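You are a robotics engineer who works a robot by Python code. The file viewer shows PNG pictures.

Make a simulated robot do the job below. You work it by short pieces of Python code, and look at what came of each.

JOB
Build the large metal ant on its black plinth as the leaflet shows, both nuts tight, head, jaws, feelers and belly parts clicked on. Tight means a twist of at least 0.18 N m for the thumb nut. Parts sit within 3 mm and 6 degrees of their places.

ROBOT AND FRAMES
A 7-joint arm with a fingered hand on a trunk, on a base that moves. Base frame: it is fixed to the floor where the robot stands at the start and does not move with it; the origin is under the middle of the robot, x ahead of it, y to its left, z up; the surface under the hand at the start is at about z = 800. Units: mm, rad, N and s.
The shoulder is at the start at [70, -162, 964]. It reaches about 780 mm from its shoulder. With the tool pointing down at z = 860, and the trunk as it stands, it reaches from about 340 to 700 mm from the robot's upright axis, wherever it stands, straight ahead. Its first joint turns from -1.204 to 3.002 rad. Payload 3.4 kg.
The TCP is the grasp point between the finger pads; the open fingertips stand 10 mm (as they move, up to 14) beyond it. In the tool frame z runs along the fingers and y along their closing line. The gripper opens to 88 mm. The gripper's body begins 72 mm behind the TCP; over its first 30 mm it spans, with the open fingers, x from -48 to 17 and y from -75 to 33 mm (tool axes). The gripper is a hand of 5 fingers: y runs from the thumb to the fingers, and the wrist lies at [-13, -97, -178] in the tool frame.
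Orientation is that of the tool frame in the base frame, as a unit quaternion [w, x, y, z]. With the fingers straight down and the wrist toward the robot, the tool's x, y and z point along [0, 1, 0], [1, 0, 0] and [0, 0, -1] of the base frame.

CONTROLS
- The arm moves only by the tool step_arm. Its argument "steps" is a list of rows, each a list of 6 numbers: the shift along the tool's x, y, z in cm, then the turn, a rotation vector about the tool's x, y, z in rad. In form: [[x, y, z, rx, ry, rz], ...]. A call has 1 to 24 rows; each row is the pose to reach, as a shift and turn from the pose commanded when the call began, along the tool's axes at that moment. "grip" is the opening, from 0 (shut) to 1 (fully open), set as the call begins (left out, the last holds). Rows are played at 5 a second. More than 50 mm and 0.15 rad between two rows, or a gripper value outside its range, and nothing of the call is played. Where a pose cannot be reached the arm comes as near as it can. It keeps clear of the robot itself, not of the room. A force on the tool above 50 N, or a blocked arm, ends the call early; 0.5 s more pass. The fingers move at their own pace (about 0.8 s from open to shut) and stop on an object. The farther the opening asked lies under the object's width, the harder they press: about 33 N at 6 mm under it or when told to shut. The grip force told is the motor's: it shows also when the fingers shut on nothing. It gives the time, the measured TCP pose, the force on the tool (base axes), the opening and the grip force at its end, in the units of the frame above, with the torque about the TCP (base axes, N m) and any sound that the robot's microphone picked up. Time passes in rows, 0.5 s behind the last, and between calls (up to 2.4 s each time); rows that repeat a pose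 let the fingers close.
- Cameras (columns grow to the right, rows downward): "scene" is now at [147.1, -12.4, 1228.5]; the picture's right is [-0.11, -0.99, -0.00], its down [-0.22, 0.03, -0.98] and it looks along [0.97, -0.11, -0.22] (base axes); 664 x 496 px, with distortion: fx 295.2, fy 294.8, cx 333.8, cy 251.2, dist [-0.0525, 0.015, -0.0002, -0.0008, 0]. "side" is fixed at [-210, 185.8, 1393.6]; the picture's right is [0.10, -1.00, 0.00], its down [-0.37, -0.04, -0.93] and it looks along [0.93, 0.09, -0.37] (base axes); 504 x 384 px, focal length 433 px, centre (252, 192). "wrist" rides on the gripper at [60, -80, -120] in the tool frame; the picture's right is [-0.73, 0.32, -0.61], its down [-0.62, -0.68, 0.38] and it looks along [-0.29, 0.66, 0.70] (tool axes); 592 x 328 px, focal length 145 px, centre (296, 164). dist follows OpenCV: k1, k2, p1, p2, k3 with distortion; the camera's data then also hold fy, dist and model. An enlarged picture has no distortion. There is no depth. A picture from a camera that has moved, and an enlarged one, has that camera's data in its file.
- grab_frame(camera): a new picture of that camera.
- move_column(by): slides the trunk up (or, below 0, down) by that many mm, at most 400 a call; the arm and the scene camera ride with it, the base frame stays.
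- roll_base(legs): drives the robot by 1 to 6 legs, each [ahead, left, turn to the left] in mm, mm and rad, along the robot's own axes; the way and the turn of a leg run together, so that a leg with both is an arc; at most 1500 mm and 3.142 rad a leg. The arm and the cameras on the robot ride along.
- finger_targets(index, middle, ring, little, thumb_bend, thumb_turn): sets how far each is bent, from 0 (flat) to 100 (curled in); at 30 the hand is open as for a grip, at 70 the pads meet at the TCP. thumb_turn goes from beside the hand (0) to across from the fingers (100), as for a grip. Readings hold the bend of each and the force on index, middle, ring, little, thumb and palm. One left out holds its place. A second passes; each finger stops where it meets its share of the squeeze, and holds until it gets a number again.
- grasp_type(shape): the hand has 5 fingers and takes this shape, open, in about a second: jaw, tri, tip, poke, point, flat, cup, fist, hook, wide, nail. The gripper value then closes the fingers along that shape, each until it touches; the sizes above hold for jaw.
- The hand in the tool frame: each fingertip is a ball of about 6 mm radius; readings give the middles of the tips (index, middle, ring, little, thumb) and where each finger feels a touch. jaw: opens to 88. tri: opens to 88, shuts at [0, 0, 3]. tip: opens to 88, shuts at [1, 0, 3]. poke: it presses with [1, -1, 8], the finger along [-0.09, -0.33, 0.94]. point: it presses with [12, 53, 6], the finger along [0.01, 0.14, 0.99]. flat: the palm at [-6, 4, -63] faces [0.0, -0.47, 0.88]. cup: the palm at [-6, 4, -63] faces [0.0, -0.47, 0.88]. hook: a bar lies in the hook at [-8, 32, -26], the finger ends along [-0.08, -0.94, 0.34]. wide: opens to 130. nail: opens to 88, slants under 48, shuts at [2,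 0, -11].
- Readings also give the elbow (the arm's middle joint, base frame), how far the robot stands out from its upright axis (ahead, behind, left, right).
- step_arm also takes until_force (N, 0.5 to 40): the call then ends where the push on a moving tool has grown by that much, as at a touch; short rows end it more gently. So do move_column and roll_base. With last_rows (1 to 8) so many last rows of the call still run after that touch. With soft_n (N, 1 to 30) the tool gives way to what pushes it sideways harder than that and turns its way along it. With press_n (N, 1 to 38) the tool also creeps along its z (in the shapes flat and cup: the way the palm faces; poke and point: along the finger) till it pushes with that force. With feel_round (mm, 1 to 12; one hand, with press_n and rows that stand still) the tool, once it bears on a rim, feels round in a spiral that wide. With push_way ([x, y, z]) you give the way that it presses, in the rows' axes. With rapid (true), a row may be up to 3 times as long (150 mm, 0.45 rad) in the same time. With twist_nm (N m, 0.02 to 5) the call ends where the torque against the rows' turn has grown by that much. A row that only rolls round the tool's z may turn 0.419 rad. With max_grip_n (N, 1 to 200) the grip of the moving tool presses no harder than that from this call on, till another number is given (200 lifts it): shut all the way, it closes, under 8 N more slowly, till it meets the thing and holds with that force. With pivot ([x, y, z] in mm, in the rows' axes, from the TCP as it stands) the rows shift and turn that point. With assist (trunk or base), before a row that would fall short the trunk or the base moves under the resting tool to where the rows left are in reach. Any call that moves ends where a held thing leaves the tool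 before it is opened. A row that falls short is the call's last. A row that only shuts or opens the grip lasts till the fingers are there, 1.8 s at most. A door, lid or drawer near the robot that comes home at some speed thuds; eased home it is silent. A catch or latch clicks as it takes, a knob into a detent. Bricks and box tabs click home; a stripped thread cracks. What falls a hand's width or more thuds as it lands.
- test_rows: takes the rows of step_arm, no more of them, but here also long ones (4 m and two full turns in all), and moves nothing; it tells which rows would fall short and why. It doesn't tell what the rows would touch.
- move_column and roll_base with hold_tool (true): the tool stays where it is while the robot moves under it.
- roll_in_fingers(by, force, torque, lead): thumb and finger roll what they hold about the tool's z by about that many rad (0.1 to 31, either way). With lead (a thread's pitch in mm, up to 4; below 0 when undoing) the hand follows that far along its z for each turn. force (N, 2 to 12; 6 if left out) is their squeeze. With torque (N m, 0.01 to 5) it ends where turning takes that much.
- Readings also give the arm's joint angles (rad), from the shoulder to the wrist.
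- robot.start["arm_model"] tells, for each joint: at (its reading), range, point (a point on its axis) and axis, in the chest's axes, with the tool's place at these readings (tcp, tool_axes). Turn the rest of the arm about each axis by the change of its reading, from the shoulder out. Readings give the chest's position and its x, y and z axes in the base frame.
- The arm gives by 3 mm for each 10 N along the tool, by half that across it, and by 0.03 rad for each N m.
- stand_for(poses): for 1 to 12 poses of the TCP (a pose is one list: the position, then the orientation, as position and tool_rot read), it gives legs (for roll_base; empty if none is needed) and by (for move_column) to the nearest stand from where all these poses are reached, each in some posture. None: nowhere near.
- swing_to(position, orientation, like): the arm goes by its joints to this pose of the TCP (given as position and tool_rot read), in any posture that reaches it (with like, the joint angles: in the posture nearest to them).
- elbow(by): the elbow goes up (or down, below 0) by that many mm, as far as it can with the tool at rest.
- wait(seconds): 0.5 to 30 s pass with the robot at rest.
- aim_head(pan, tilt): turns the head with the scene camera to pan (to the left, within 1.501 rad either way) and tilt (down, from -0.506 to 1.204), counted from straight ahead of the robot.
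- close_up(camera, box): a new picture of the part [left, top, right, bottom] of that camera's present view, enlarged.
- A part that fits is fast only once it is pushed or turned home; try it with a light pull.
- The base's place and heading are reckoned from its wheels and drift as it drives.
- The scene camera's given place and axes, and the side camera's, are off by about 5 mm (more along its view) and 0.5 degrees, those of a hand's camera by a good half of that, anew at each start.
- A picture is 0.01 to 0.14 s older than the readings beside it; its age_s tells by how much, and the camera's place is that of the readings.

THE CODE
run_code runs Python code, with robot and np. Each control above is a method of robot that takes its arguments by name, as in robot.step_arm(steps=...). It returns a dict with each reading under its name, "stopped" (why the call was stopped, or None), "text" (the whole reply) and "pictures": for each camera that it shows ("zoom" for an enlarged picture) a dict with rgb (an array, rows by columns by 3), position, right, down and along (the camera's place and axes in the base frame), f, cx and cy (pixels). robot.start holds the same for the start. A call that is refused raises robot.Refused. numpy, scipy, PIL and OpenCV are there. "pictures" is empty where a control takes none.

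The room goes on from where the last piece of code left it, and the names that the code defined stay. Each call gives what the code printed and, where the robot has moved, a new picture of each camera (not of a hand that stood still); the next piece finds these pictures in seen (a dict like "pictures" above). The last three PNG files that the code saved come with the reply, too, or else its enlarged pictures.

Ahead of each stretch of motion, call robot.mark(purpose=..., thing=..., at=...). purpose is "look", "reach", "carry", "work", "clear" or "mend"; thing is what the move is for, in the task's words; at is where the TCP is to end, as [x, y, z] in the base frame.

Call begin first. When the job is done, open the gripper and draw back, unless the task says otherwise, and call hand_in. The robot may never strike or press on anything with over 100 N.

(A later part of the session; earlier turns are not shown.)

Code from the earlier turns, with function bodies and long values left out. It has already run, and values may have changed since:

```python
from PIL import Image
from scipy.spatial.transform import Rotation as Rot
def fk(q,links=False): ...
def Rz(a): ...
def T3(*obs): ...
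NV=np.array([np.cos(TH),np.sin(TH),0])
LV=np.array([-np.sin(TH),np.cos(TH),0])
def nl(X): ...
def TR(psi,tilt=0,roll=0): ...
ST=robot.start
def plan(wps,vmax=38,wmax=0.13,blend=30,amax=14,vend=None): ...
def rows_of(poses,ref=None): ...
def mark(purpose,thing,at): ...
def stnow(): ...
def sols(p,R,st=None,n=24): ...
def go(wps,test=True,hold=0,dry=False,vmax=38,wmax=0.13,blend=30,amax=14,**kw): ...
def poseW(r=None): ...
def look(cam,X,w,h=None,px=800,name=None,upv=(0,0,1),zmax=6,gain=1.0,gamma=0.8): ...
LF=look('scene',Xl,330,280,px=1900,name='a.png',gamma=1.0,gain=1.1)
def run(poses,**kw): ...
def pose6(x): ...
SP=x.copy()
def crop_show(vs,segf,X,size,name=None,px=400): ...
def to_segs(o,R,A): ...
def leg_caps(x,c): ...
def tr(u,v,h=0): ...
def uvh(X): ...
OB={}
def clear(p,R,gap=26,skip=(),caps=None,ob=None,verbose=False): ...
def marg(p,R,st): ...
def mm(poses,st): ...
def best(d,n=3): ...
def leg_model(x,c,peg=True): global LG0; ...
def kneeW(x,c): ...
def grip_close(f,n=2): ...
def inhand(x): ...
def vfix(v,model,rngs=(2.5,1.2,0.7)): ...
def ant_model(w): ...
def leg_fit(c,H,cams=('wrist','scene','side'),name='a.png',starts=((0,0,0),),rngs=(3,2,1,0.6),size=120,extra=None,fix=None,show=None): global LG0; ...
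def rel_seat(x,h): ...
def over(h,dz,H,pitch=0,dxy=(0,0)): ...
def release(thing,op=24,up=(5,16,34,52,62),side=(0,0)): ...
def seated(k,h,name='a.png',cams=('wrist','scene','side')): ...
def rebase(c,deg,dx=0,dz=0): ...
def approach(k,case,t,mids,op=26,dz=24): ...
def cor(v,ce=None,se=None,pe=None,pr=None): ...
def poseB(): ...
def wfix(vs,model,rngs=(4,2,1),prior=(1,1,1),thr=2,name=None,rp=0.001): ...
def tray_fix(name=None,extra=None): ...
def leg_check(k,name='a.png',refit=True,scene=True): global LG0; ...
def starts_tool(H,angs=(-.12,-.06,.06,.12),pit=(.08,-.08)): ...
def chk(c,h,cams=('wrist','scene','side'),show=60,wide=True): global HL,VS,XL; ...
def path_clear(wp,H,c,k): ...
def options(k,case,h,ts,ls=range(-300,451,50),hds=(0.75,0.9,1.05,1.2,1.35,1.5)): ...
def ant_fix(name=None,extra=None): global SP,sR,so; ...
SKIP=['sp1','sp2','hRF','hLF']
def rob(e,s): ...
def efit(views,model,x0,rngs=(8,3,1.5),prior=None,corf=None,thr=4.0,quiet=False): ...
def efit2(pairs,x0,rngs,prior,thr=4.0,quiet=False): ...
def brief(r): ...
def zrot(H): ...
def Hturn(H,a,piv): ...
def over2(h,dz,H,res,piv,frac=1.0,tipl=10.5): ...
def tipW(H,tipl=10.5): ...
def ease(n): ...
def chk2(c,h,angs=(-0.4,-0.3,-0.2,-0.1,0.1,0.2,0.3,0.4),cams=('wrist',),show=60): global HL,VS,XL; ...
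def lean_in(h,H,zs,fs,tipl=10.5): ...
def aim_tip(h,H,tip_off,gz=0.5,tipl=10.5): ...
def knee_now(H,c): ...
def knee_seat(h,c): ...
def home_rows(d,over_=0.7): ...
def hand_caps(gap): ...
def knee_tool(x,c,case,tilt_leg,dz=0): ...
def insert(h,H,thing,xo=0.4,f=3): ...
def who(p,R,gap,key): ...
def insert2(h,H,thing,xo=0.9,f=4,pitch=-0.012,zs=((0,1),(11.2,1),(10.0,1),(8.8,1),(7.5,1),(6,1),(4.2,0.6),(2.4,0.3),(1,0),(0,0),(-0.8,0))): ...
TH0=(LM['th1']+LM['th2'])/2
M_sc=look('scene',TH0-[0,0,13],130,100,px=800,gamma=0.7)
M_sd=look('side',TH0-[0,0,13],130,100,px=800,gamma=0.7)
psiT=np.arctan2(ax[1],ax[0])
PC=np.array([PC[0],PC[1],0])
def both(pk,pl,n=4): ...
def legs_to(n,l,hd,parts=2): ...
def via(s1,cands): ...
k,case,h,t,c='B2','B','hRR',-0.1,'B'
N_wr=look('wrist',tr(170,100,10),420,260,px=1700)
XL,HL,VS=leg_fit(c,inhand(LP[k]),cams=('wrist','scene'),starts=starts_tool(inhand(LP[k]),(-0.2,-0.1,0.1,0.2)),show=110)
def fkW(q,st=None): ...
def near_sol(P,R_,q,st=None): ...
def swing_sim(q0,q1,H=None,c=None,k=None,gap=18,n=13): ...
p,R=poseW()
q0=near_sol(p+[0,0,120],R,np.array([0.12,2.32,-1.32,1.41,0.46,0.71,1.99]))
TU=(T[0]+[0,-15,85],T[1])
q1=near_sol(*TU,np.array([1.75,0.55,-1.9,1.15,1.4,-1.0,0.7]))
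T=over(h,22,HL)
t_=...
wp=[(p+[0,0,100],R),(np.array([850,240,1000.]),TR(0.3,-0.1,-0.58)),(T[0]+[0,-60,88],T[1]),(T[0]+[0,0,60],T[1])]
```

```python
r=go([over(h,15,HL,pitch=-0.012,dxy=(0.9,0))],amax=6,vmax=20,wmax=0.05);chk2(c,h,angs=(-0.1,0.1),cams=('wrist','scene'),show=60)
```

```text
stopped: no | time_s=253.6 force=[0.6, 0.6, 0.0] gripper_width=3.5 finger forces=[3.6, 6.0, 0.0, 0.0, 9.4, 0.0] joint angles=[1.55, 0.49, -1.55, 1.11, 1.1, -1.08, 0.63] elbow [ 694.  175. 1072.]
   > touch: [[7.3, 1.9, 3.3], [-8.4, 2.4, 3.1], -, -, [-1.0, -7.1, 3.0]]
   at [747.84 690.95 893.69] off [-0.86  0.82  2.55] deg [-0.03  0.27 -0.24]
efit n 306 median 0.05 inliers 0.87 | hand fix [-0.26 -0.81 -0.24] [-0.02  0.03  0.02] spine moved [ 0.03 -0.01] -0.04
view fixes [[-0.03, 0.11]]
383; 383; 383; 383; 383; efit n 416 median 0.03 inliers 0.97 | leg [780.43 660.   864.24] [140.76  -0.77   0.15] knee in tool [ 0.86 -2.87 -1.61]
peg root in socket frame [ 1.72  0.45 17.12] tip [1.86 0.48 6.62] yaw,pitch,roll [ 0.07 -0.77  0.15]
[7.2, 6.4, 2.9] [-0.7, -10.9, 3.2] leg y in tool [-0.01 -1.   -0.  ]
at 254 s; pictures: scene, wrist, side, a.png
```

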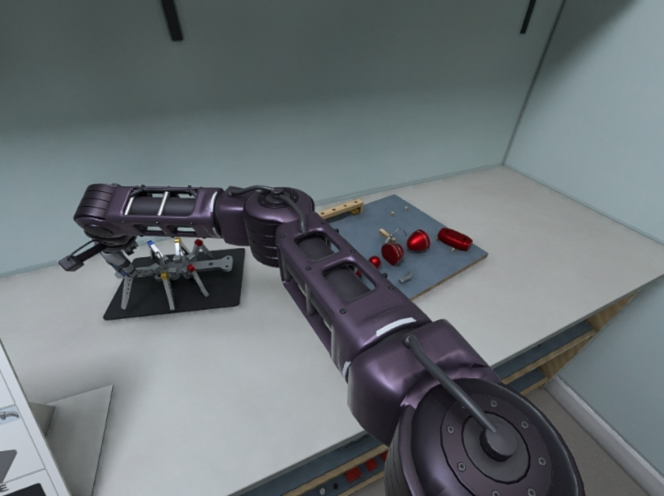

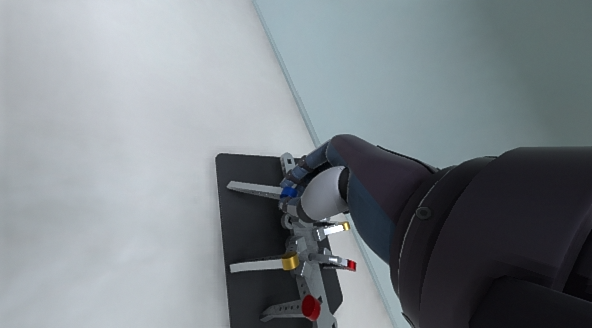

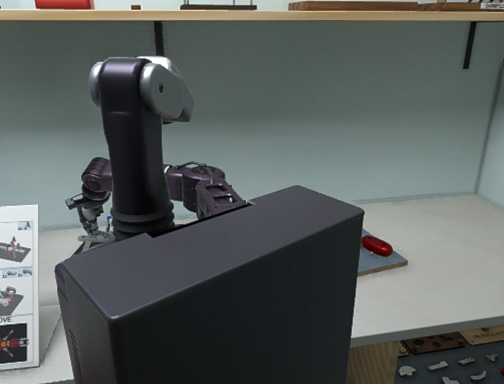

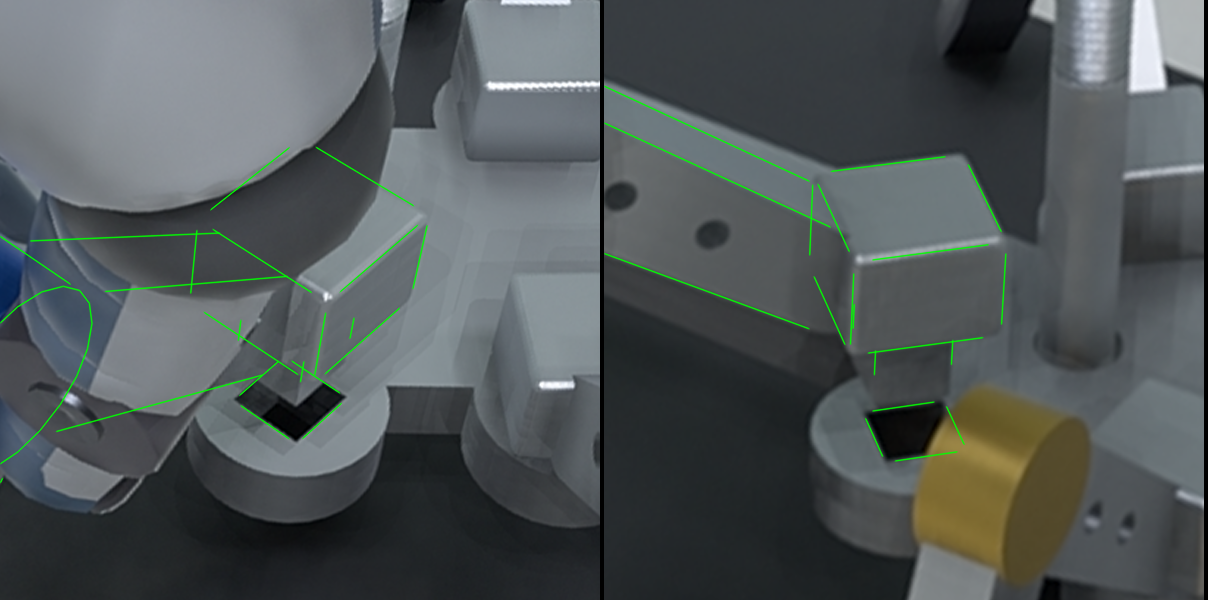

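```python
r=insert2(h,HL,'blue leg',xo=0.8,zs=((0,1),(13,1),(11.2,1),(10.0,1),(8.8,1),(7.5,1),(6,1),(4.2,0.6),(2.4,0.3),(1,0),(0,0),(-0.8,0)));chk2(c,h,angs=(-0.1,0.1),cams=('wrist','scene'),show=60)
```

```text
stopped: no | time_s=256.3 force=[-1.6, 0.9, 1.5] gripper_width=3.4 finger forces=[3.8, 6.4, 0.0, 0.0, 9.6, 0.0] joint angles=[1.52, 0.5, -1.56, 1.13, 1.06, -1.05, 0.66] elbow [ 693.  169. 1065.]
   > touch: [[7.4, 3.0, 2.8], [-7.9, 3.5, 3.1], -, -, [-0.9, -7.1, 1.9]]
   at [749.42 689.1  875.72] off [ 0.13 -0.67  0.98] deg [ 0.28 -0.15  0.11]
efit n 291 median 0.05 inliers 0.85 | hand fix [-0.18 -1.11 -0.45] [0.03 0.   0.04] spine moved [ 0.05 -0.04] 0.06
view fixes [[-0.08, 0.01]]
395; 395; 394; 395; 395; efit n 424 median 0.03 inliers 0.97 | leg [782.26 659.19 847.41] [142.15   0.14  -0.5 ] knee in tool [ 1.16 -2.84 -2.03]
peg root in socket frame [-0.15 -0.12  0.29] tip [ -0.17  -0.21 -10.21] yaw,pitch,roll [ 1.41  0.14 -0.5 ]
[7.2, 6.4, 2.9] [-0.6, -11.4, 1.8] leg y in tool [-0.04 -1.    0.01]
at 256 s; pictures: scene, wrist, side, a.png
```

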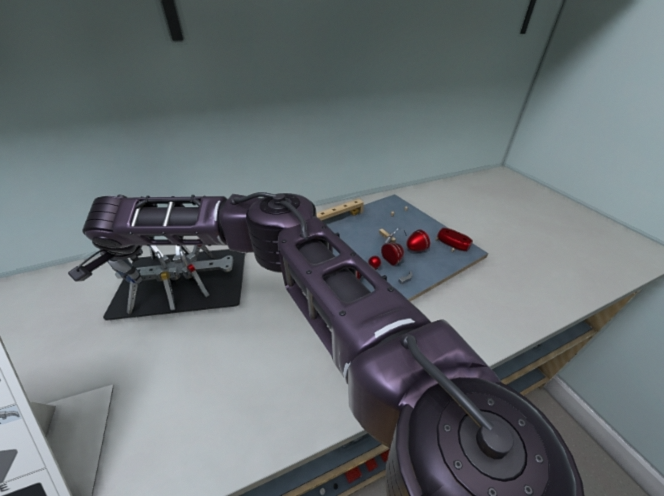

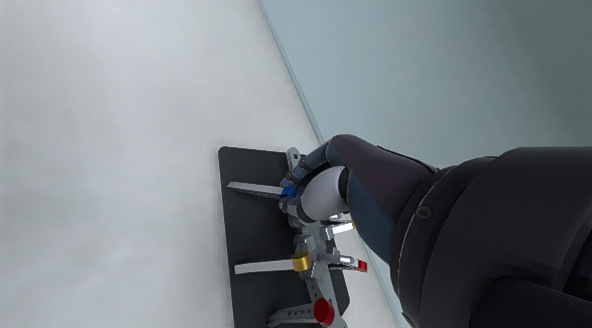

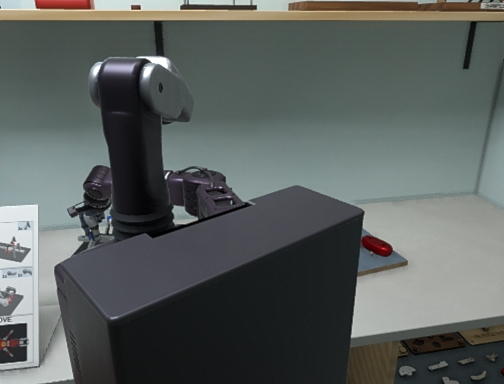

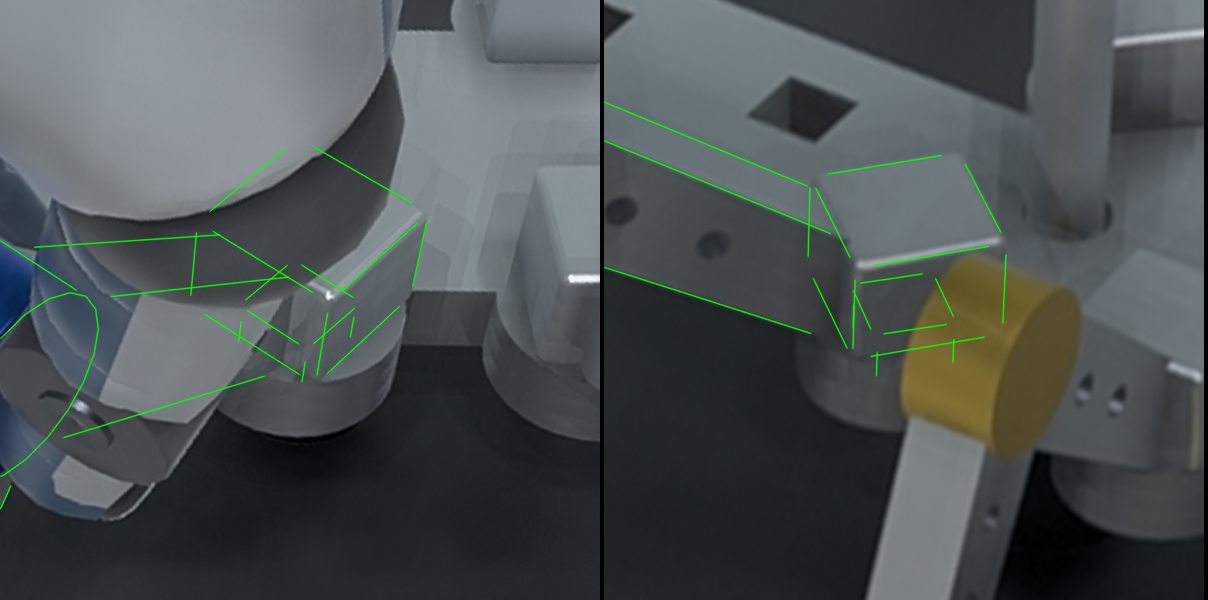

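```python
SKIP.append('hRR');release('blue leg',op=24); seated('B2','hRR',cams=('wrist','scene'))
print(type(LF), LF.shape if hasattr(LF,'shape') else list(LF.keys()))
im=LF if hasattr(LF,'shape') else LF['rgb']
Image.fromarray(im).resize((1700,int(1700*im.shape[0]/im.shape[1]))).save('b.png')
Q_sc=look('scene',TH0-[0,0,13],130,100,px=800,gamma=0.7)
```

```text
stopped: no | time_s=259.1 force=[-0.1, 1.0, -0.1] gripper_width=23.9 finger forces=[0.1, 0.0, 0.0, 0.1, 0.0, 0.1] joint angles=[1.65, 0.49, -1.57, 1.12, 1.17, -1.14, 0.61] elbow [ 691.  170. 1096.]
   at [748.93 689.99 935.76]
efit n 395 median 0.05 inliers 0.94 | hand fix [-0.26 -1.57 -0.97] [-0.05 -0.01 -0.  ] spine moved [ 0.11 -0.02] 0.08
view fixes [[-0.06, 0.04]]
efit n 520 median 0.05 inliers 0.98 | leg [782.38 659.12 847.3 ] [141.92   0.06   0.11] knee in tool [ 6.64 -2.99 58.17]
peg root in socket frame [-0.19 -0.14  0.17] tip [ -0.21  -0.12 -10.33] yaw,pitch,roll [1.09 0.06 0.11]
<class 'dict'> ['position', 'right', 'down', 'along', 'f', 'cx', 'cy', 'cam', 'rgb', 'Rb', 'stand', 'read', 'Rt', 'pos_rep']
at 259 s; pictures: scene, wrist, side, a.png, b.png
```

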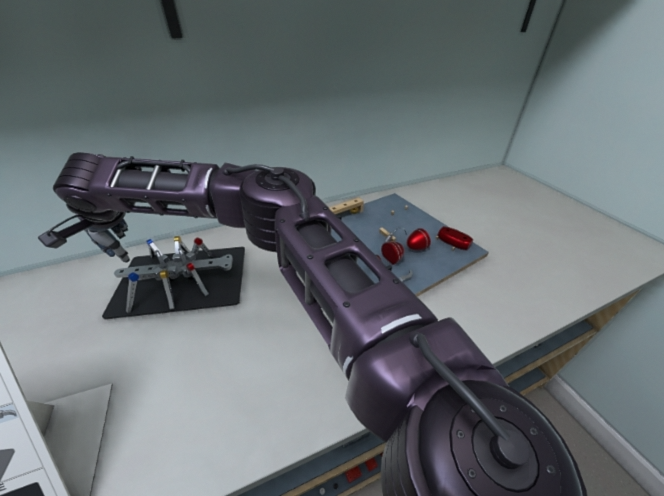

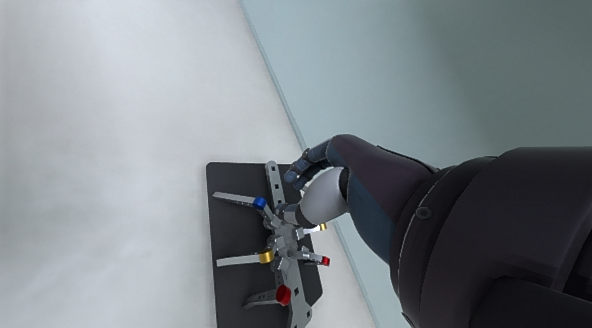

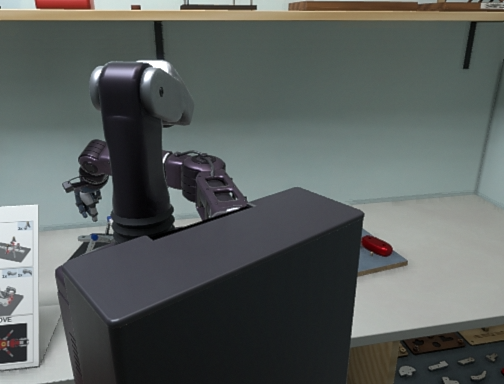

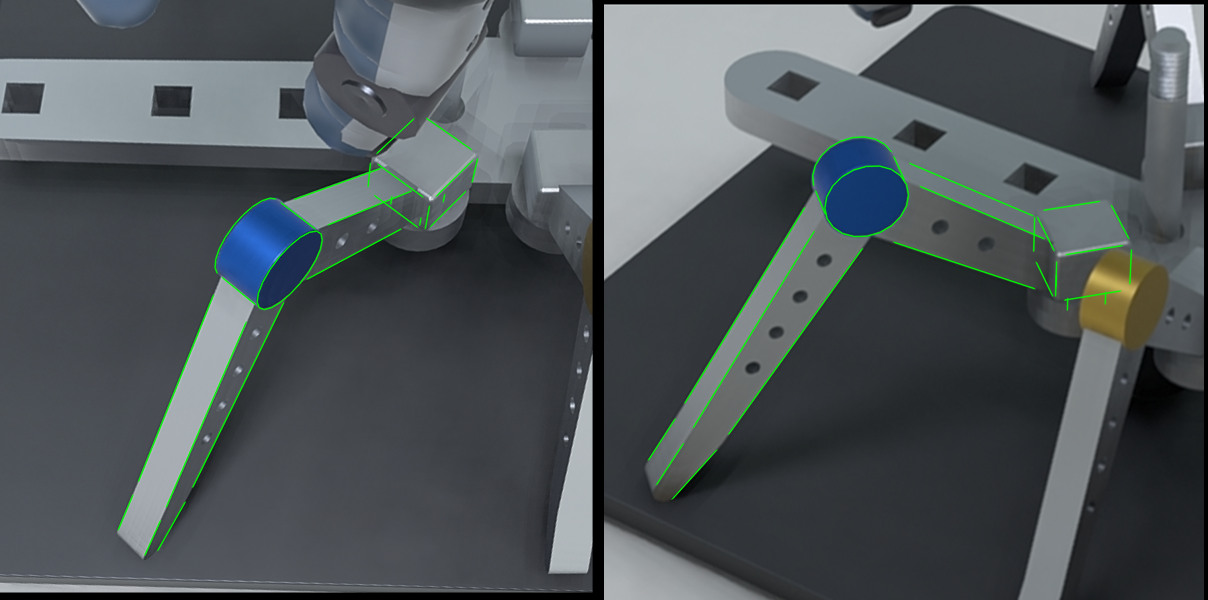

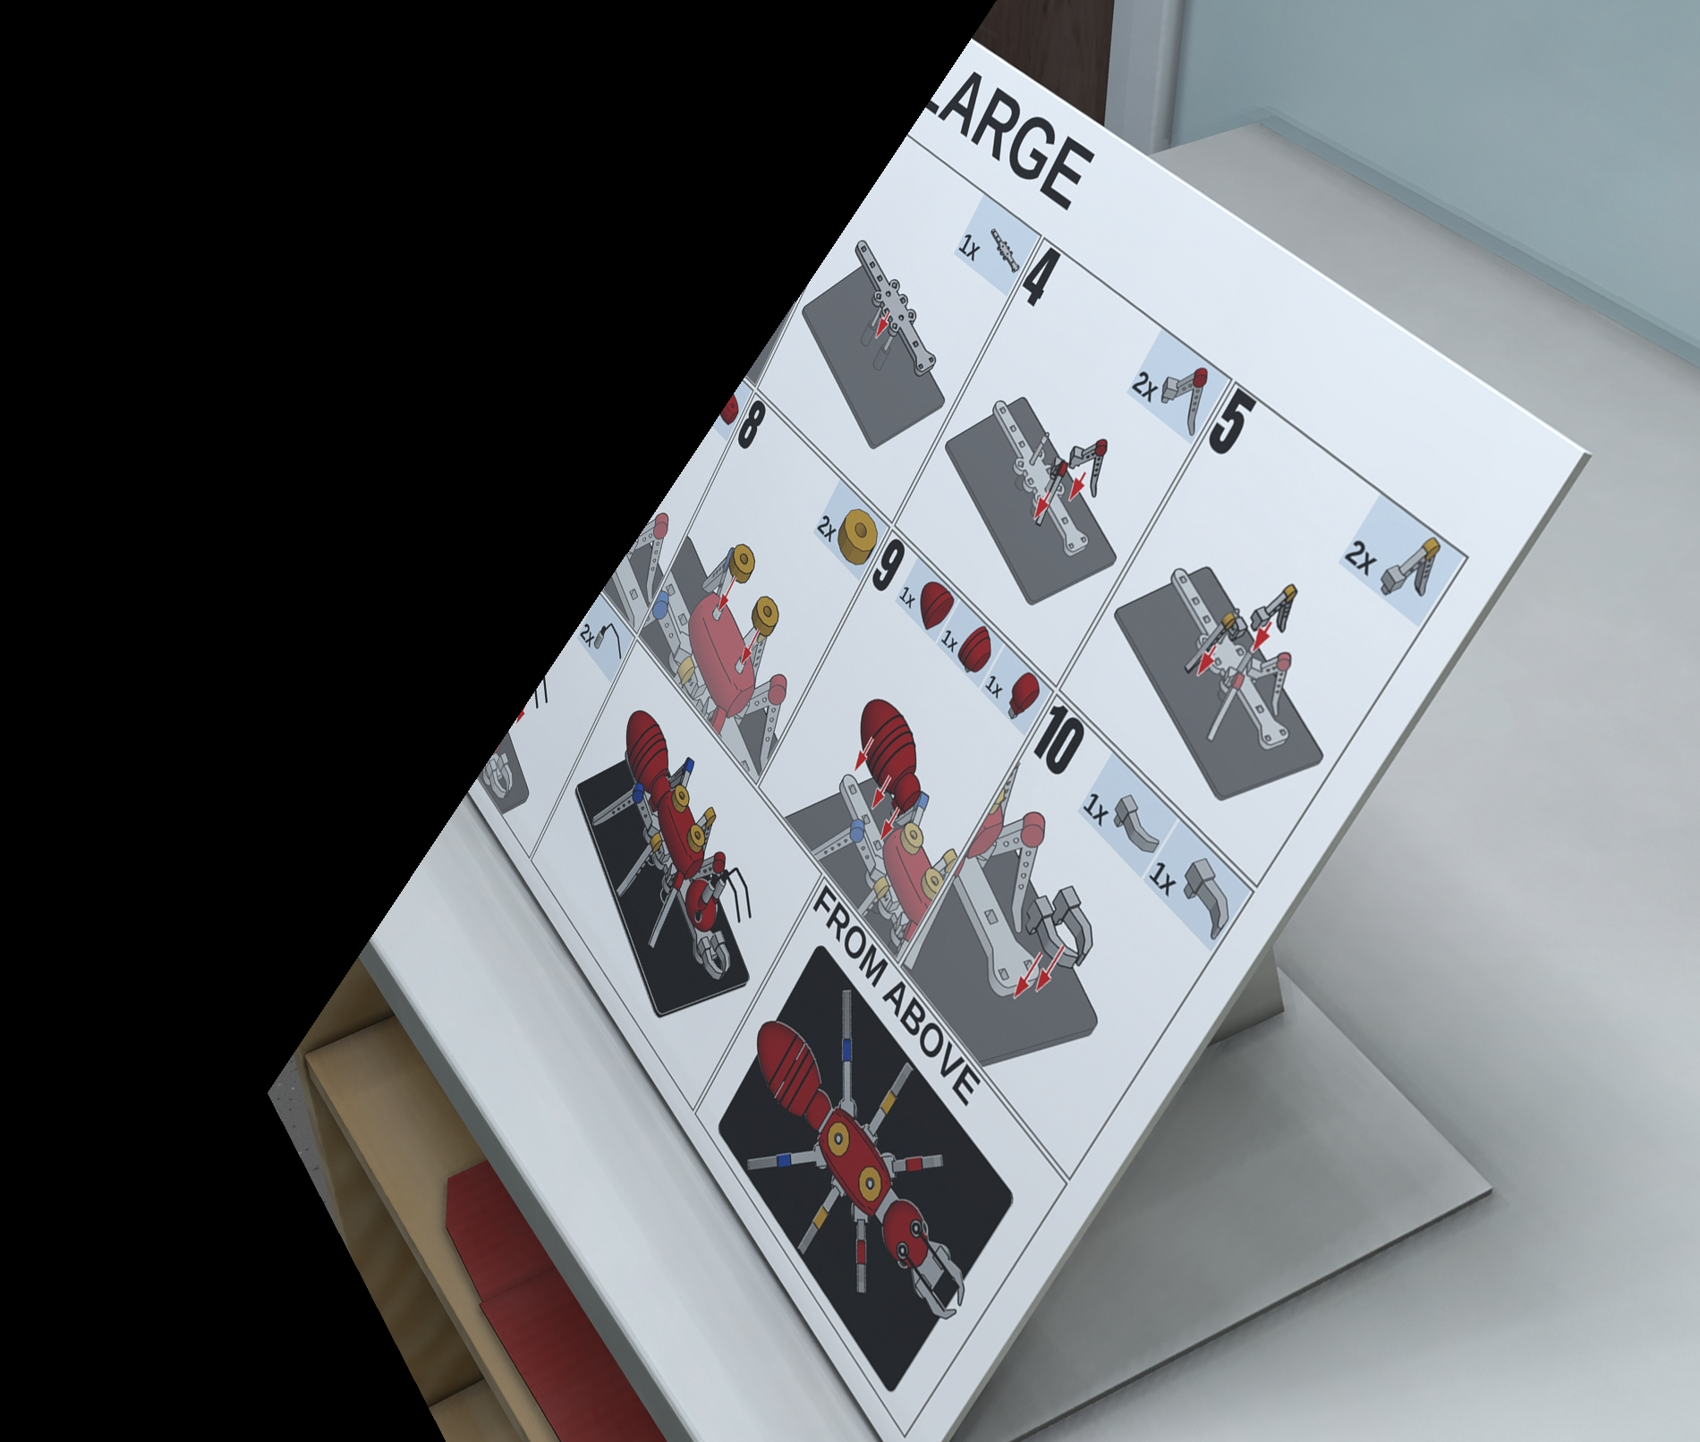

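```python
def rev_sil(xs,rs,drs,hc,cam,zlim=(-1e9,1e9),keep=None,sides=(1,-1)):
    """silhouette of a body of revolution about local x at height hc; keep: mask fixed by the caller"""
    rho=np.hypot(cam[1],cam[2]-hc);tc=np.arctan2(cam[2]-hc,cam[1]);cs=(rs-drs*(xs-cam[0]))/rho;ok0=np.abs(cs)<0.98;out=[];mask=[]
    for s in sides:
        th=tc+s*np.arccos(np.clip(cs,-1,1));P=np.column_stack([xs,rs*np.cos(th),hc+rs*np.sin(th)]);ok=ok0&(P[:,2]>zlim[0])&(P[:,2]<zlim[1])
        out+=list(zip(P[:-1],P[1:]));mask+=list(ok[:-1]&ok[1:])
    return out,mask
def pl_(P): return list(zip(P[:-1],P[1:]))
def thor_loc(g,cam):
    L,ht,hc,r0,re,pw,rh,hx=g;xs=np.linspace(-L,L,25);rs=r0-(r0-re)*(np.abs(xs)/L)**pw;dr=-(r0-re)*pw*(np.abs(xs)/L)**(pw-1)/L*np.sign(xs)
    out,mask=rev_sil(xs,rs,dr,hc,cam,(1.5,ht-1.5));yt=np.sqrt(np.maximum(rs**2-(ht-hc)**2,1));yb=np.sqrt(np.maximum(rs**2-hc**2,1))
    for s in (1,-1):
        a=pl_(np.column_stack([xs,s*yt,xs*0+ht]));out+=a;mask+=[cam[2]>ht]*len(a)
        P=np.column_stack([xs,s*yb,xs*0]);nr=np.column_stack([-dr,s*yb/rs,-hc/rs]);vis=((cam-P)*nr).sum(1)>0;out+=pl_(P);mask+=list(vis[:-1]&vis[1:])
        out.append(((s*L,-yt[0]*.85,ht),(s*L,yt[0]*.85,ht)));mask.append(True)
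        out.append(((s*L,-yb[0]*.85,0),(s*L,yb[0]*.85,0)));mask.append(s*cam[0]>L)
        for q in (1,-1):
            zz=np.linspace(1,ht-1,7);P=np.column_stack([zz*0+s*L,q*np.sqrt(np.maximum(re**2-(zz-hc)**2,1)),zz]);nr=np.column_stack([zz*0-dr[-1]*s,P[:,1]/re,(zz-hc)/re])
            vis=(((cam-P)*nr).sum(1)>0)|(s*cam[0]>L);out+=pl_(P);mask+=list(vis[:-1]&vis[1:])
        tt=np.linspace(0,2*np.pi,17);out+=pl_(np.column_stack([s*hx+rh*np.cos(tt),rh*np.sin(tt),tt*0+ht]));mask+=[cam[2]>ht]*16
    return np.array(out,float),np.array(mask,bool)
def part_segs(locf,x,g,w,xv=None,gv=None):
    o,R_=pose6(x);ov,Rv=pose6(x if xv is None else xv);m=locf(g if gv is None else gv,Rv.T@(w['position']-ov))[1]
    return to_segs(o,R_,locf(g,R_.T@(w['position']-o))[0][m])
def fit_part(locf,vs,x0,g0,px=(3,3,.05,.1,.001,.001),pg=None,rngs=(3,2,1,0.6),name='a.png',size=110,zc=12,show=None):
    fn=lambda y,w,yv:part_segs(locf,y[:6],y[6:],w,yv[:6],yv[6:])
    y=efit2([(v,fn) for v in vs],np.concatenate([x0,g0]),rngs,list(px)+list(pg if pg is not None else [1e-4]*len(g0)))
    print('pose',np.round(y[:3],2),np.round(np.degrees(y[3:6]),2),'shape',np.round(y[6:],2) if pg is not None else '')
    if name: crop_show(show or vs,lambda w:fn(y,w,y),y[:3]+[0,0,zc],size,name,px=min(600,1880//len(show or vs)))
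    return y[:6],y[6:]
XT,GT=fit_part(thor_loc,[M_sc,M_sd,Q_sc,N_wr],[TH0[0],TH0[1],815.9,psiT,0,0],[42,25.9,12,22,17,3,4.5,24],pg=[2,1,3,3,3,1,.5,.3],rngs=(4,3,2,1,0.6))
```

```text
efit n 937 median 0.09 inliers 0.98 | pose [861.62 -52.04 815.89] [41.29  0.09  0.04] shape [41.92 25.9  12.91 23.15 15.79  3.27  4.58 24.04]
at 259 s; pictures: a.png
```

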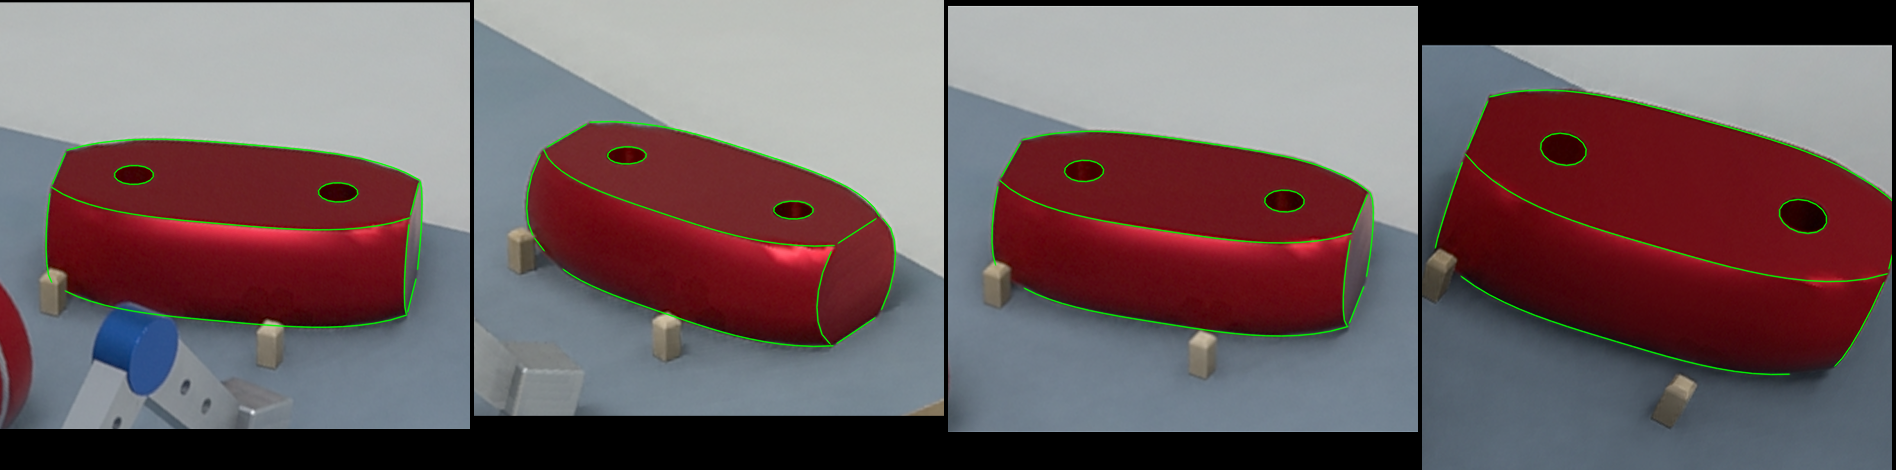

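```python
o,Rt_=pose6(XT)
for uv1,uv2 in (((150,388),(940,348)),((463,464),(1151,470))):
    X=T3((M_sc,uv1),(M_sd,(uv2[0]-804,uv2[1])));X=X[0] if isinstance(X,tuple) else X;print('pin',np.round(Rt_.T@(X-o),1),uvh(X))
    OB['pin%d'%uv1[0]]=[(np.array([X[0],X[1],816.]),np.array([X[0],X[1],X[2]-2]),3.5)]
def thor_tool(x,hh=14.5,dz=0,dx=0,tilt=0):
    o,R_=pose6(x);Rt=R_@TR(-np.pi/2,tilt);return o+R_@[dx,0,hh]-Rt@np.array([0,-1.5,3.0])+[0,0,dz],Rt
SEATT=np.array([PC[0],PC[1],858.6,SP[3]+np.pi,0,0])
for hh in (13,14.5,16):
    print(hh,clear(*thor_tool(XT,hh),62+12,skip=('thorax',),verbose=True),clear(*thor_tool(SEATT,hh),52,skip=('thorax','posts'),verbose=True),clear(*thor_tool(SEATT,hh),56+12,skip=('thorax','posts'),verbose=True))
print(OB['Y1'],who(*thor_tool(SEATT,14.5),52,'Y2'))
for tl in (-0.3,-0.15,0,0.15,0.3): print(tl,[round(mm([thor_tool(x_,14.5,dz,tilt=tl)],stnow()),2) for x_,dz in ((XT,0),(XT,100),(SEATT,60),(SEATT,0))])
Tg=thor_tool(XT,14.5);wp=[(poseW()[0]+[10,-50,45],poseW()[1]),(np.array([850,300,985.]),TR(0.1)),(Tg[0]+[0,30,110],Tg[1]),(Tg[0]+[0,0,60],Tg[1]),(Tg[0]+[0,0,28],Tg[1])]
print(min(clear(*a,74,skip=('thorax',)) for a in plan(wp)));go(wp+[Tg],dry=True,blend=25,vmax=42)
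```

```text
pin [39.  21.8 10.6] [324.73 109.74  10.57]
pin [-13.9  35.2  10.3] [325.27  55.14  10.28]
13 [(3.5, 'pin463'), (4.9, 'floor'), (30.6, 'pin150')] [(-1.0, 'Y2'), (-0.2, 'Y1'), (13.7, 'spine')] [(-5.1, 'Y2'), (-3.8, 'Y1'), (15.4, 'spine')]
14.5 [(4.0, 'pin463'), (6.4, 'floor'), (30.7, 'pin150')] [(0.3, 'Y2'), (0.8, 'Y1'), (15.2, 'spine')] [(-4.1, 'Y2'), (-2.9, 'Y1'), (16.8, 'spine')]
16 [(4.7, 'pin463'), (7.9, 'floor'), (30.9, 'pin150')] [(1.6, 'Y2'), (1.9, 'Y1'), (16.6, 'B1')] [(-3.0, 'Y2'), (-1.8, 'Y1'), (18.2, 'spine')]
[(array([827.44, 631.16, 853.67]), array([827.35, 631.18, 841.67]), 8), (array([827.44, 631.16, 853.67]), array([863.13, 633.35, 877.32]), 7), (array([863.13, 633.35, 877.32]), array([863.14, 633.35, 877.33]), 8.5), (array([863.13, 633.35, 877.32]), array([887.35, 634.98, 823.6 ]), 6), (array([887.35, 634.98, 823.6 ]), array([895.96, 635.54, 811.94]), 5)] [(0.3, 0, [0.0, -26.0, 4.0], 7.5), (6.5, 1, [1.0, -34.0, -11.0], 9), (25.4, 2, [3.0, -32.0, -40.0], 14)]
-0.3 [np.float64(0.16), np.float64(0.01), np.float64(0.04), np.float64(0.05)]
-0.15 [np.float64(0.31), np.float64(0.34), np.float64(0.18), np.float64(0.26)]
0 [np.float64(0.45), np.float64(0.57), np.float64(0.24), np.float64(0.31)]
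0.15 [np.float64(0.48), np.float64(0.58), np.float64(0.33), np.float64(0.36)]
0.3 [np.float64(0.55), np.float64(0.57), np.float64(0.44), np.float64(0.48)]
[(25.5, 'pin463')]
23 would fall short: row 13, 14, 15, 16, 17, 18, 19, 20, 21, 22, 23 (row 13: joint 3, 6 at its end (1 is at the shoulder); short by 16.0 mm and 0.052 rad; another posture of the arm reaches the last pose; with assist the robot looks for a place from which the rows are in reach)
at 259 s; pictures: scene, wrist, side
```

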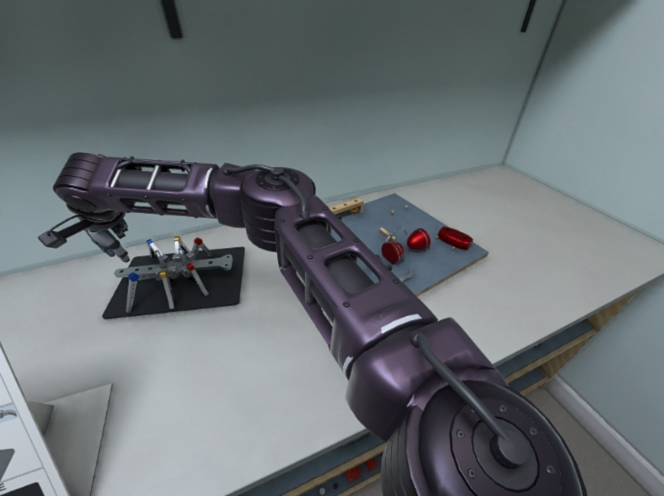

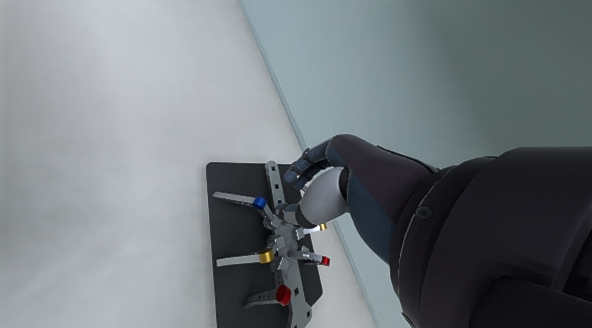

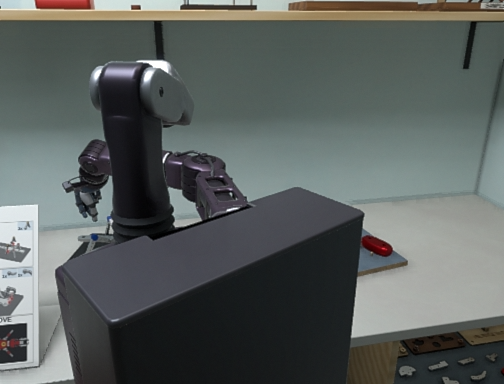

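```python
def trip(ws,n=24):
    t_=robot.test_rows(steps=rows_of(ws));return t_['text'].split('\n')[0][:150]
TL=0.15;Tg=thor_tool(XT,15,tilt=TL);Tp=thor_tool(SEATT,15,tilt=TL);up=lambda T,z,d=(0,0):(T[0]+[d[0],d[1],z],T[1])
def post(Q): 
    s=[x for x in sols(*Q,stnow(),36) if x[1][5]<0 and x[2][2]>950 and x[1][2]<0.3];b=max(s,key=lambda x:x[0]) if s else None
    return None if b is None else (round(b[0],2),np.round(b[1],2).tolist())
print(post(Tg),post(up(Tg,100)),post(up(Tp,70)),post(Tp))
for mid in [((850,300,985),0.6,0,0),((850,300,985),0.6,0.15,-0.2),((850,250,985),0.3,0.15,-0.3),((880,300,980),0.3,0.2,-0.2),((850,200,980),0.4,0.2,0),((850,300,985),0.1,0.2,-0.35)]:
    M=(np.array(mid[0],float),TR(*mid[1:]));print(mid,post(M));print('    ',trip([(poseW()[0]+[10,-50,45],poseW()[1]),M,up(Tg,110,(0,30)),Tg,up(Tg,100),M,up(Tp,90,(0,-40)),Tp]))
```

```text
(np.float64(0.74), [0.56, 1.83, -1.28, 1.13, 1.45, -0.63, 1.37]) (np.float64(0.58), [0.47, 1.98, -1.05, 1.15, 1.61, -0.8, 1.18]) (np.float64(0.33), [1.97, 0.49, -2.23, 1.1, 1.47, -1.04, 1.48]) (np.float64(0.36), [1.75, 0.54, -2.03, 1.12, 1.22, -1.05, 1.56])
((850, 300, 985), 0.6, 0, 0) (np.float64(0.59), [-0.15, 1.95, 0.01, 1.49, 1.85, -0.82, 0.18])
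     every row is in reach
((850, 300, 985), 0.6, 0.15, -0.2) (np.float64(0.74), [0.27, 1.83, -0.34, 1.59, 1.82, -0.65, 0.2])
     every row is in reach
((850, 250, 985), 0.3, 0.15, -0.3) (np.float64(0.68), [0.76, 1.89, -0.83, 1.79, 1.25, -0.63, 0.86])
     every row is in reach
((880, 300, 980), 0.3, 0.2, -0.2) (np.float64(0.71), [0.03, 1.8, -0.09, 1.57, 1.43, -0.7, 0.75])
     every row is in reach
((850, 200, 980), 0.4, 0.2, 0) (np.float64(0.6), [0.37, 1.93, -0.58, 1.39, 2.13, -0.81, 0.01])
     every row is in reach
((850, 300, 985), 0.1, 0.2, -0.35) (np.float64(0.59), [0.3, 1.86, -0.41, 1.91, 0.84, -0.82, 1.52])
     every row is in reach
at 259 s; pictures: scene, wrist, side
```

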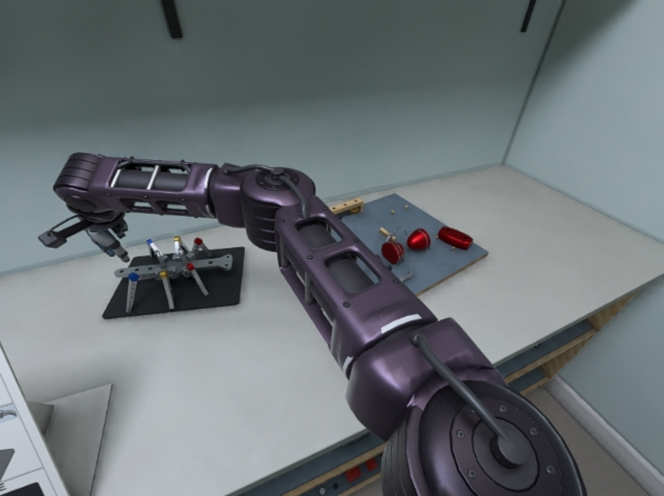

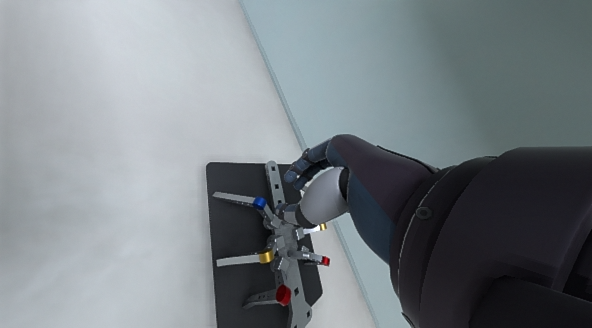

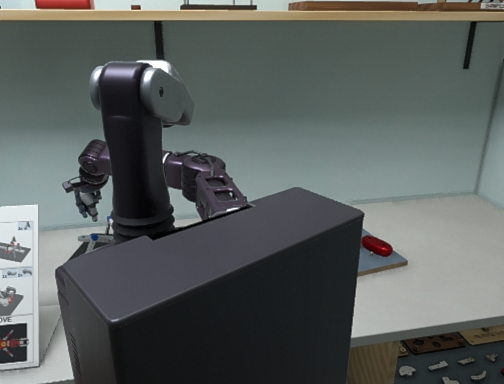

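```python
MID=(np.array([865,300,980.]),TR(0.45,0.18,-0.12))
wp=[(poseW()[0]+[10,-50,42],poseW()[1]),MID,up(Tg,100,(0,30)),up(Tg,60),up(Tg,30)]
print(min(clear(*a,74,skip=('thorax',)) for a in plan(wp)),len(plan(wp,42,.13,25,14)))
mark('reach','thorax',Tg[0]);go(wp,blend=25,vmax=42,grip=61/88)
def part_check(locf,x,g,cams=('wrist','scene'),px=(1,1,.05,.03,.001,.001),size=110,zc=12,fix=None,name='a.png',rngs=(2.5,1.5,1,0.6),show=None):
    X=np.array(x[:3])+[0,0,zc];vs=[look(cm,X,size*1.3,size*1.2,px=900 if cm=='wrist' else 800,gamma=0.7) for cm in cams]
    if fix: print('view fixes',[vfix(v,fix).tolist() for v in vs if v['cam']!='wrist'])
    x,_=fit_part(locf,vs,x,g,px=px,rngs=rngs,name=name,size=show or size,zc=zc);H=inhand(x)
    print('in tool',np.round(H[0],1),'tips',np.array(ST['fingertips'])[[0,1,4]].tolist());return x,H,vs
tray_fix();XT,HT,VS=part_check(thor_loc,XT,GT,size=130);print(thor_tool(XT,15,tilt=TL)[0]-poseW()[0])
```

```text
[(27.8, 'pin463')] 25
stopped: no | time_s=265.6 force=[0.0, 0.6, -0.3] gripper_width=62.4 finger forces=[0.1, 0.1, 0.0, 0.1, 0.0, 0.0] joint angles=[1.51, 1.84, -1.66, 1.18, 1.1, -1.01, 1.23] elbow [ 487. -156. 1073.]
   at [863.19 -51.39 861.21] off [ 0.88  2.06 -2.64] deg [-0.1   0.31 -0.  ]
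efit n 88 median 0.03 inliers 1.00 | hand pose fix [ 0.48 -0.26  0.6 ] [-0.02  0.03  0.02] (was [ 1.22  0.34 -0.09] )
efit n 390 median 0.10 inliers 0.94 | pose [861.34 -51.93 816.  ] [41.45  0.08  0.01] shape 
in tool [-7.3 -0.7 45.3] tips [[7.1, 36.8, 3.2], [-8.2, 35.4, 3.2], [-0.3, -38.1, 3.1]]
[ -0.45  -1.33 -27.93]
at 266 s; pictures: scene, wrist, side, a.png
```

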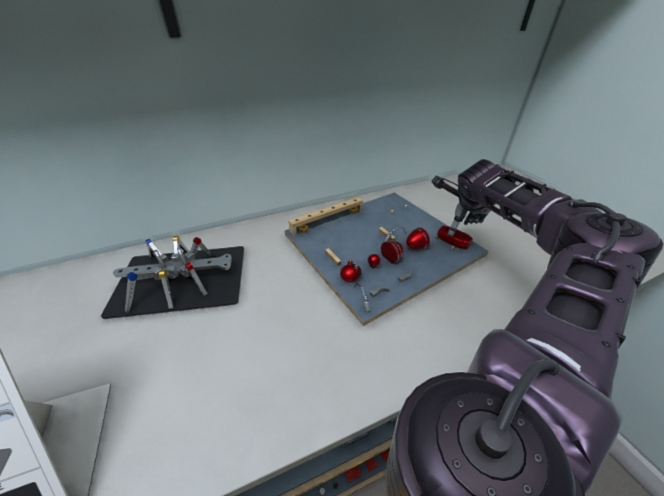

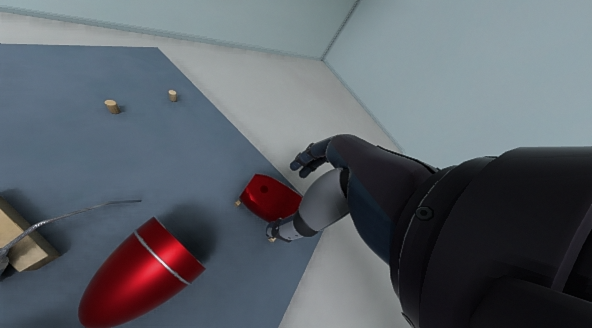

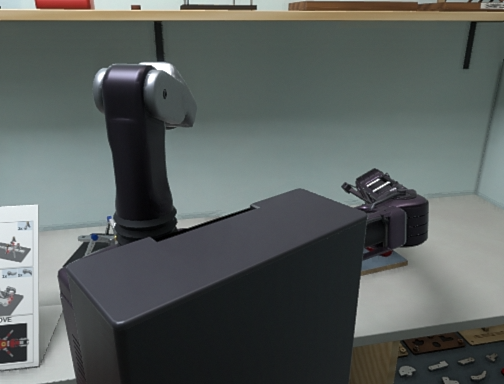

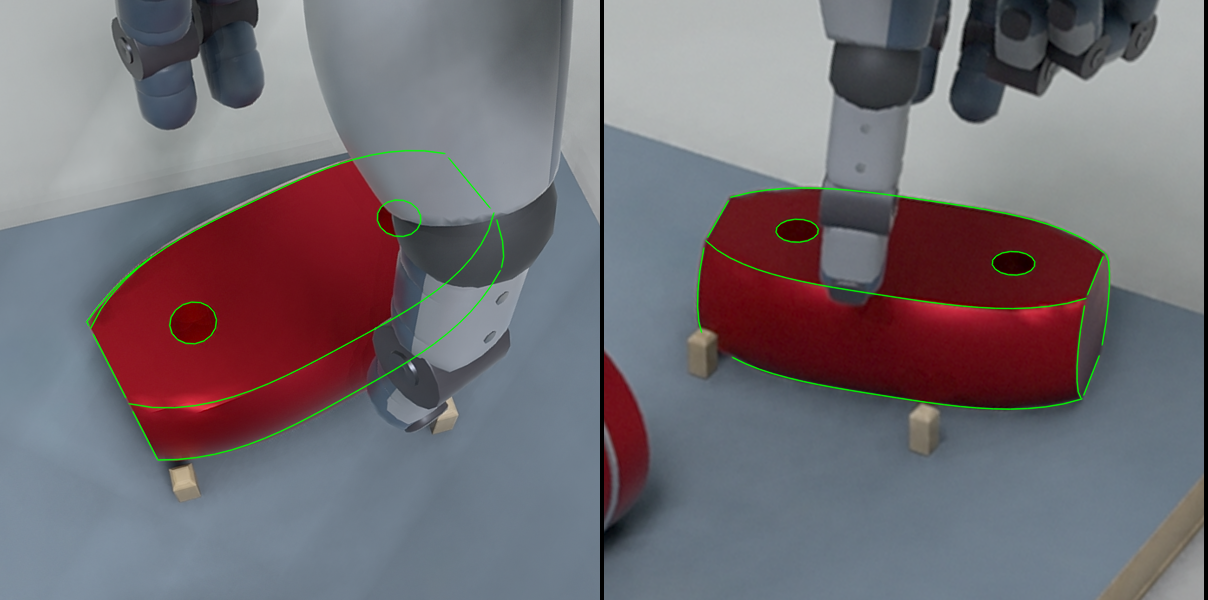

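```python
R_bel2=look('wrist',tr(245,125,22),130,130,px=1100)
Tg=thor_tool(XT,15,tilt=TL);r=run([up(Tg,z) for z in (24,17,10,5,2,0)],until_force=2.5)
tray_fix();XT,HT,VS=part_check(thor_loc,XT,GT,size=130);print(thor_tool(XT,15,tilt=TL)[0]-poseW()[0])
```

```text
stopped: no | time_s=267.3 force=[-0.3, 0.2, -0.8] gripper_width=62.4 finger forces=[0.0, 0.0, 0.1, 0.0, 0.1, 0.0] joint angles=[1.49, 1.82, -1.77, 1.17, 1.12, -0.91, 1.29] elbow [ 486. -156. 1069.]
   at [862.98 -52.11 834.15] off [0.96 1.23 0.19] deg [-0.12 -0.25 -0.21]
efit n 59 median 0.03 inliers 0.98 | hand pose fix [ 0.93 -0.64  0.52] [-0.02  0.03  0.04] (was [ 0.9  -0.57  0.45] )
efit n 343 median 0.10 inliers 0.95 | pose [861.29 -51.82 816.16] [41.56  0.07  0.  ] shape 
in tool [-3.7 -1.5 17.7] tips [[7.1, 36.8, 3.2], [-8.2, 35.4, 3.2], [-0.3, -38.1, 3.1]]
[-1.05 -1.05 -0.09]
at 267 s; pictures: scene, wrist, side, a.png
```

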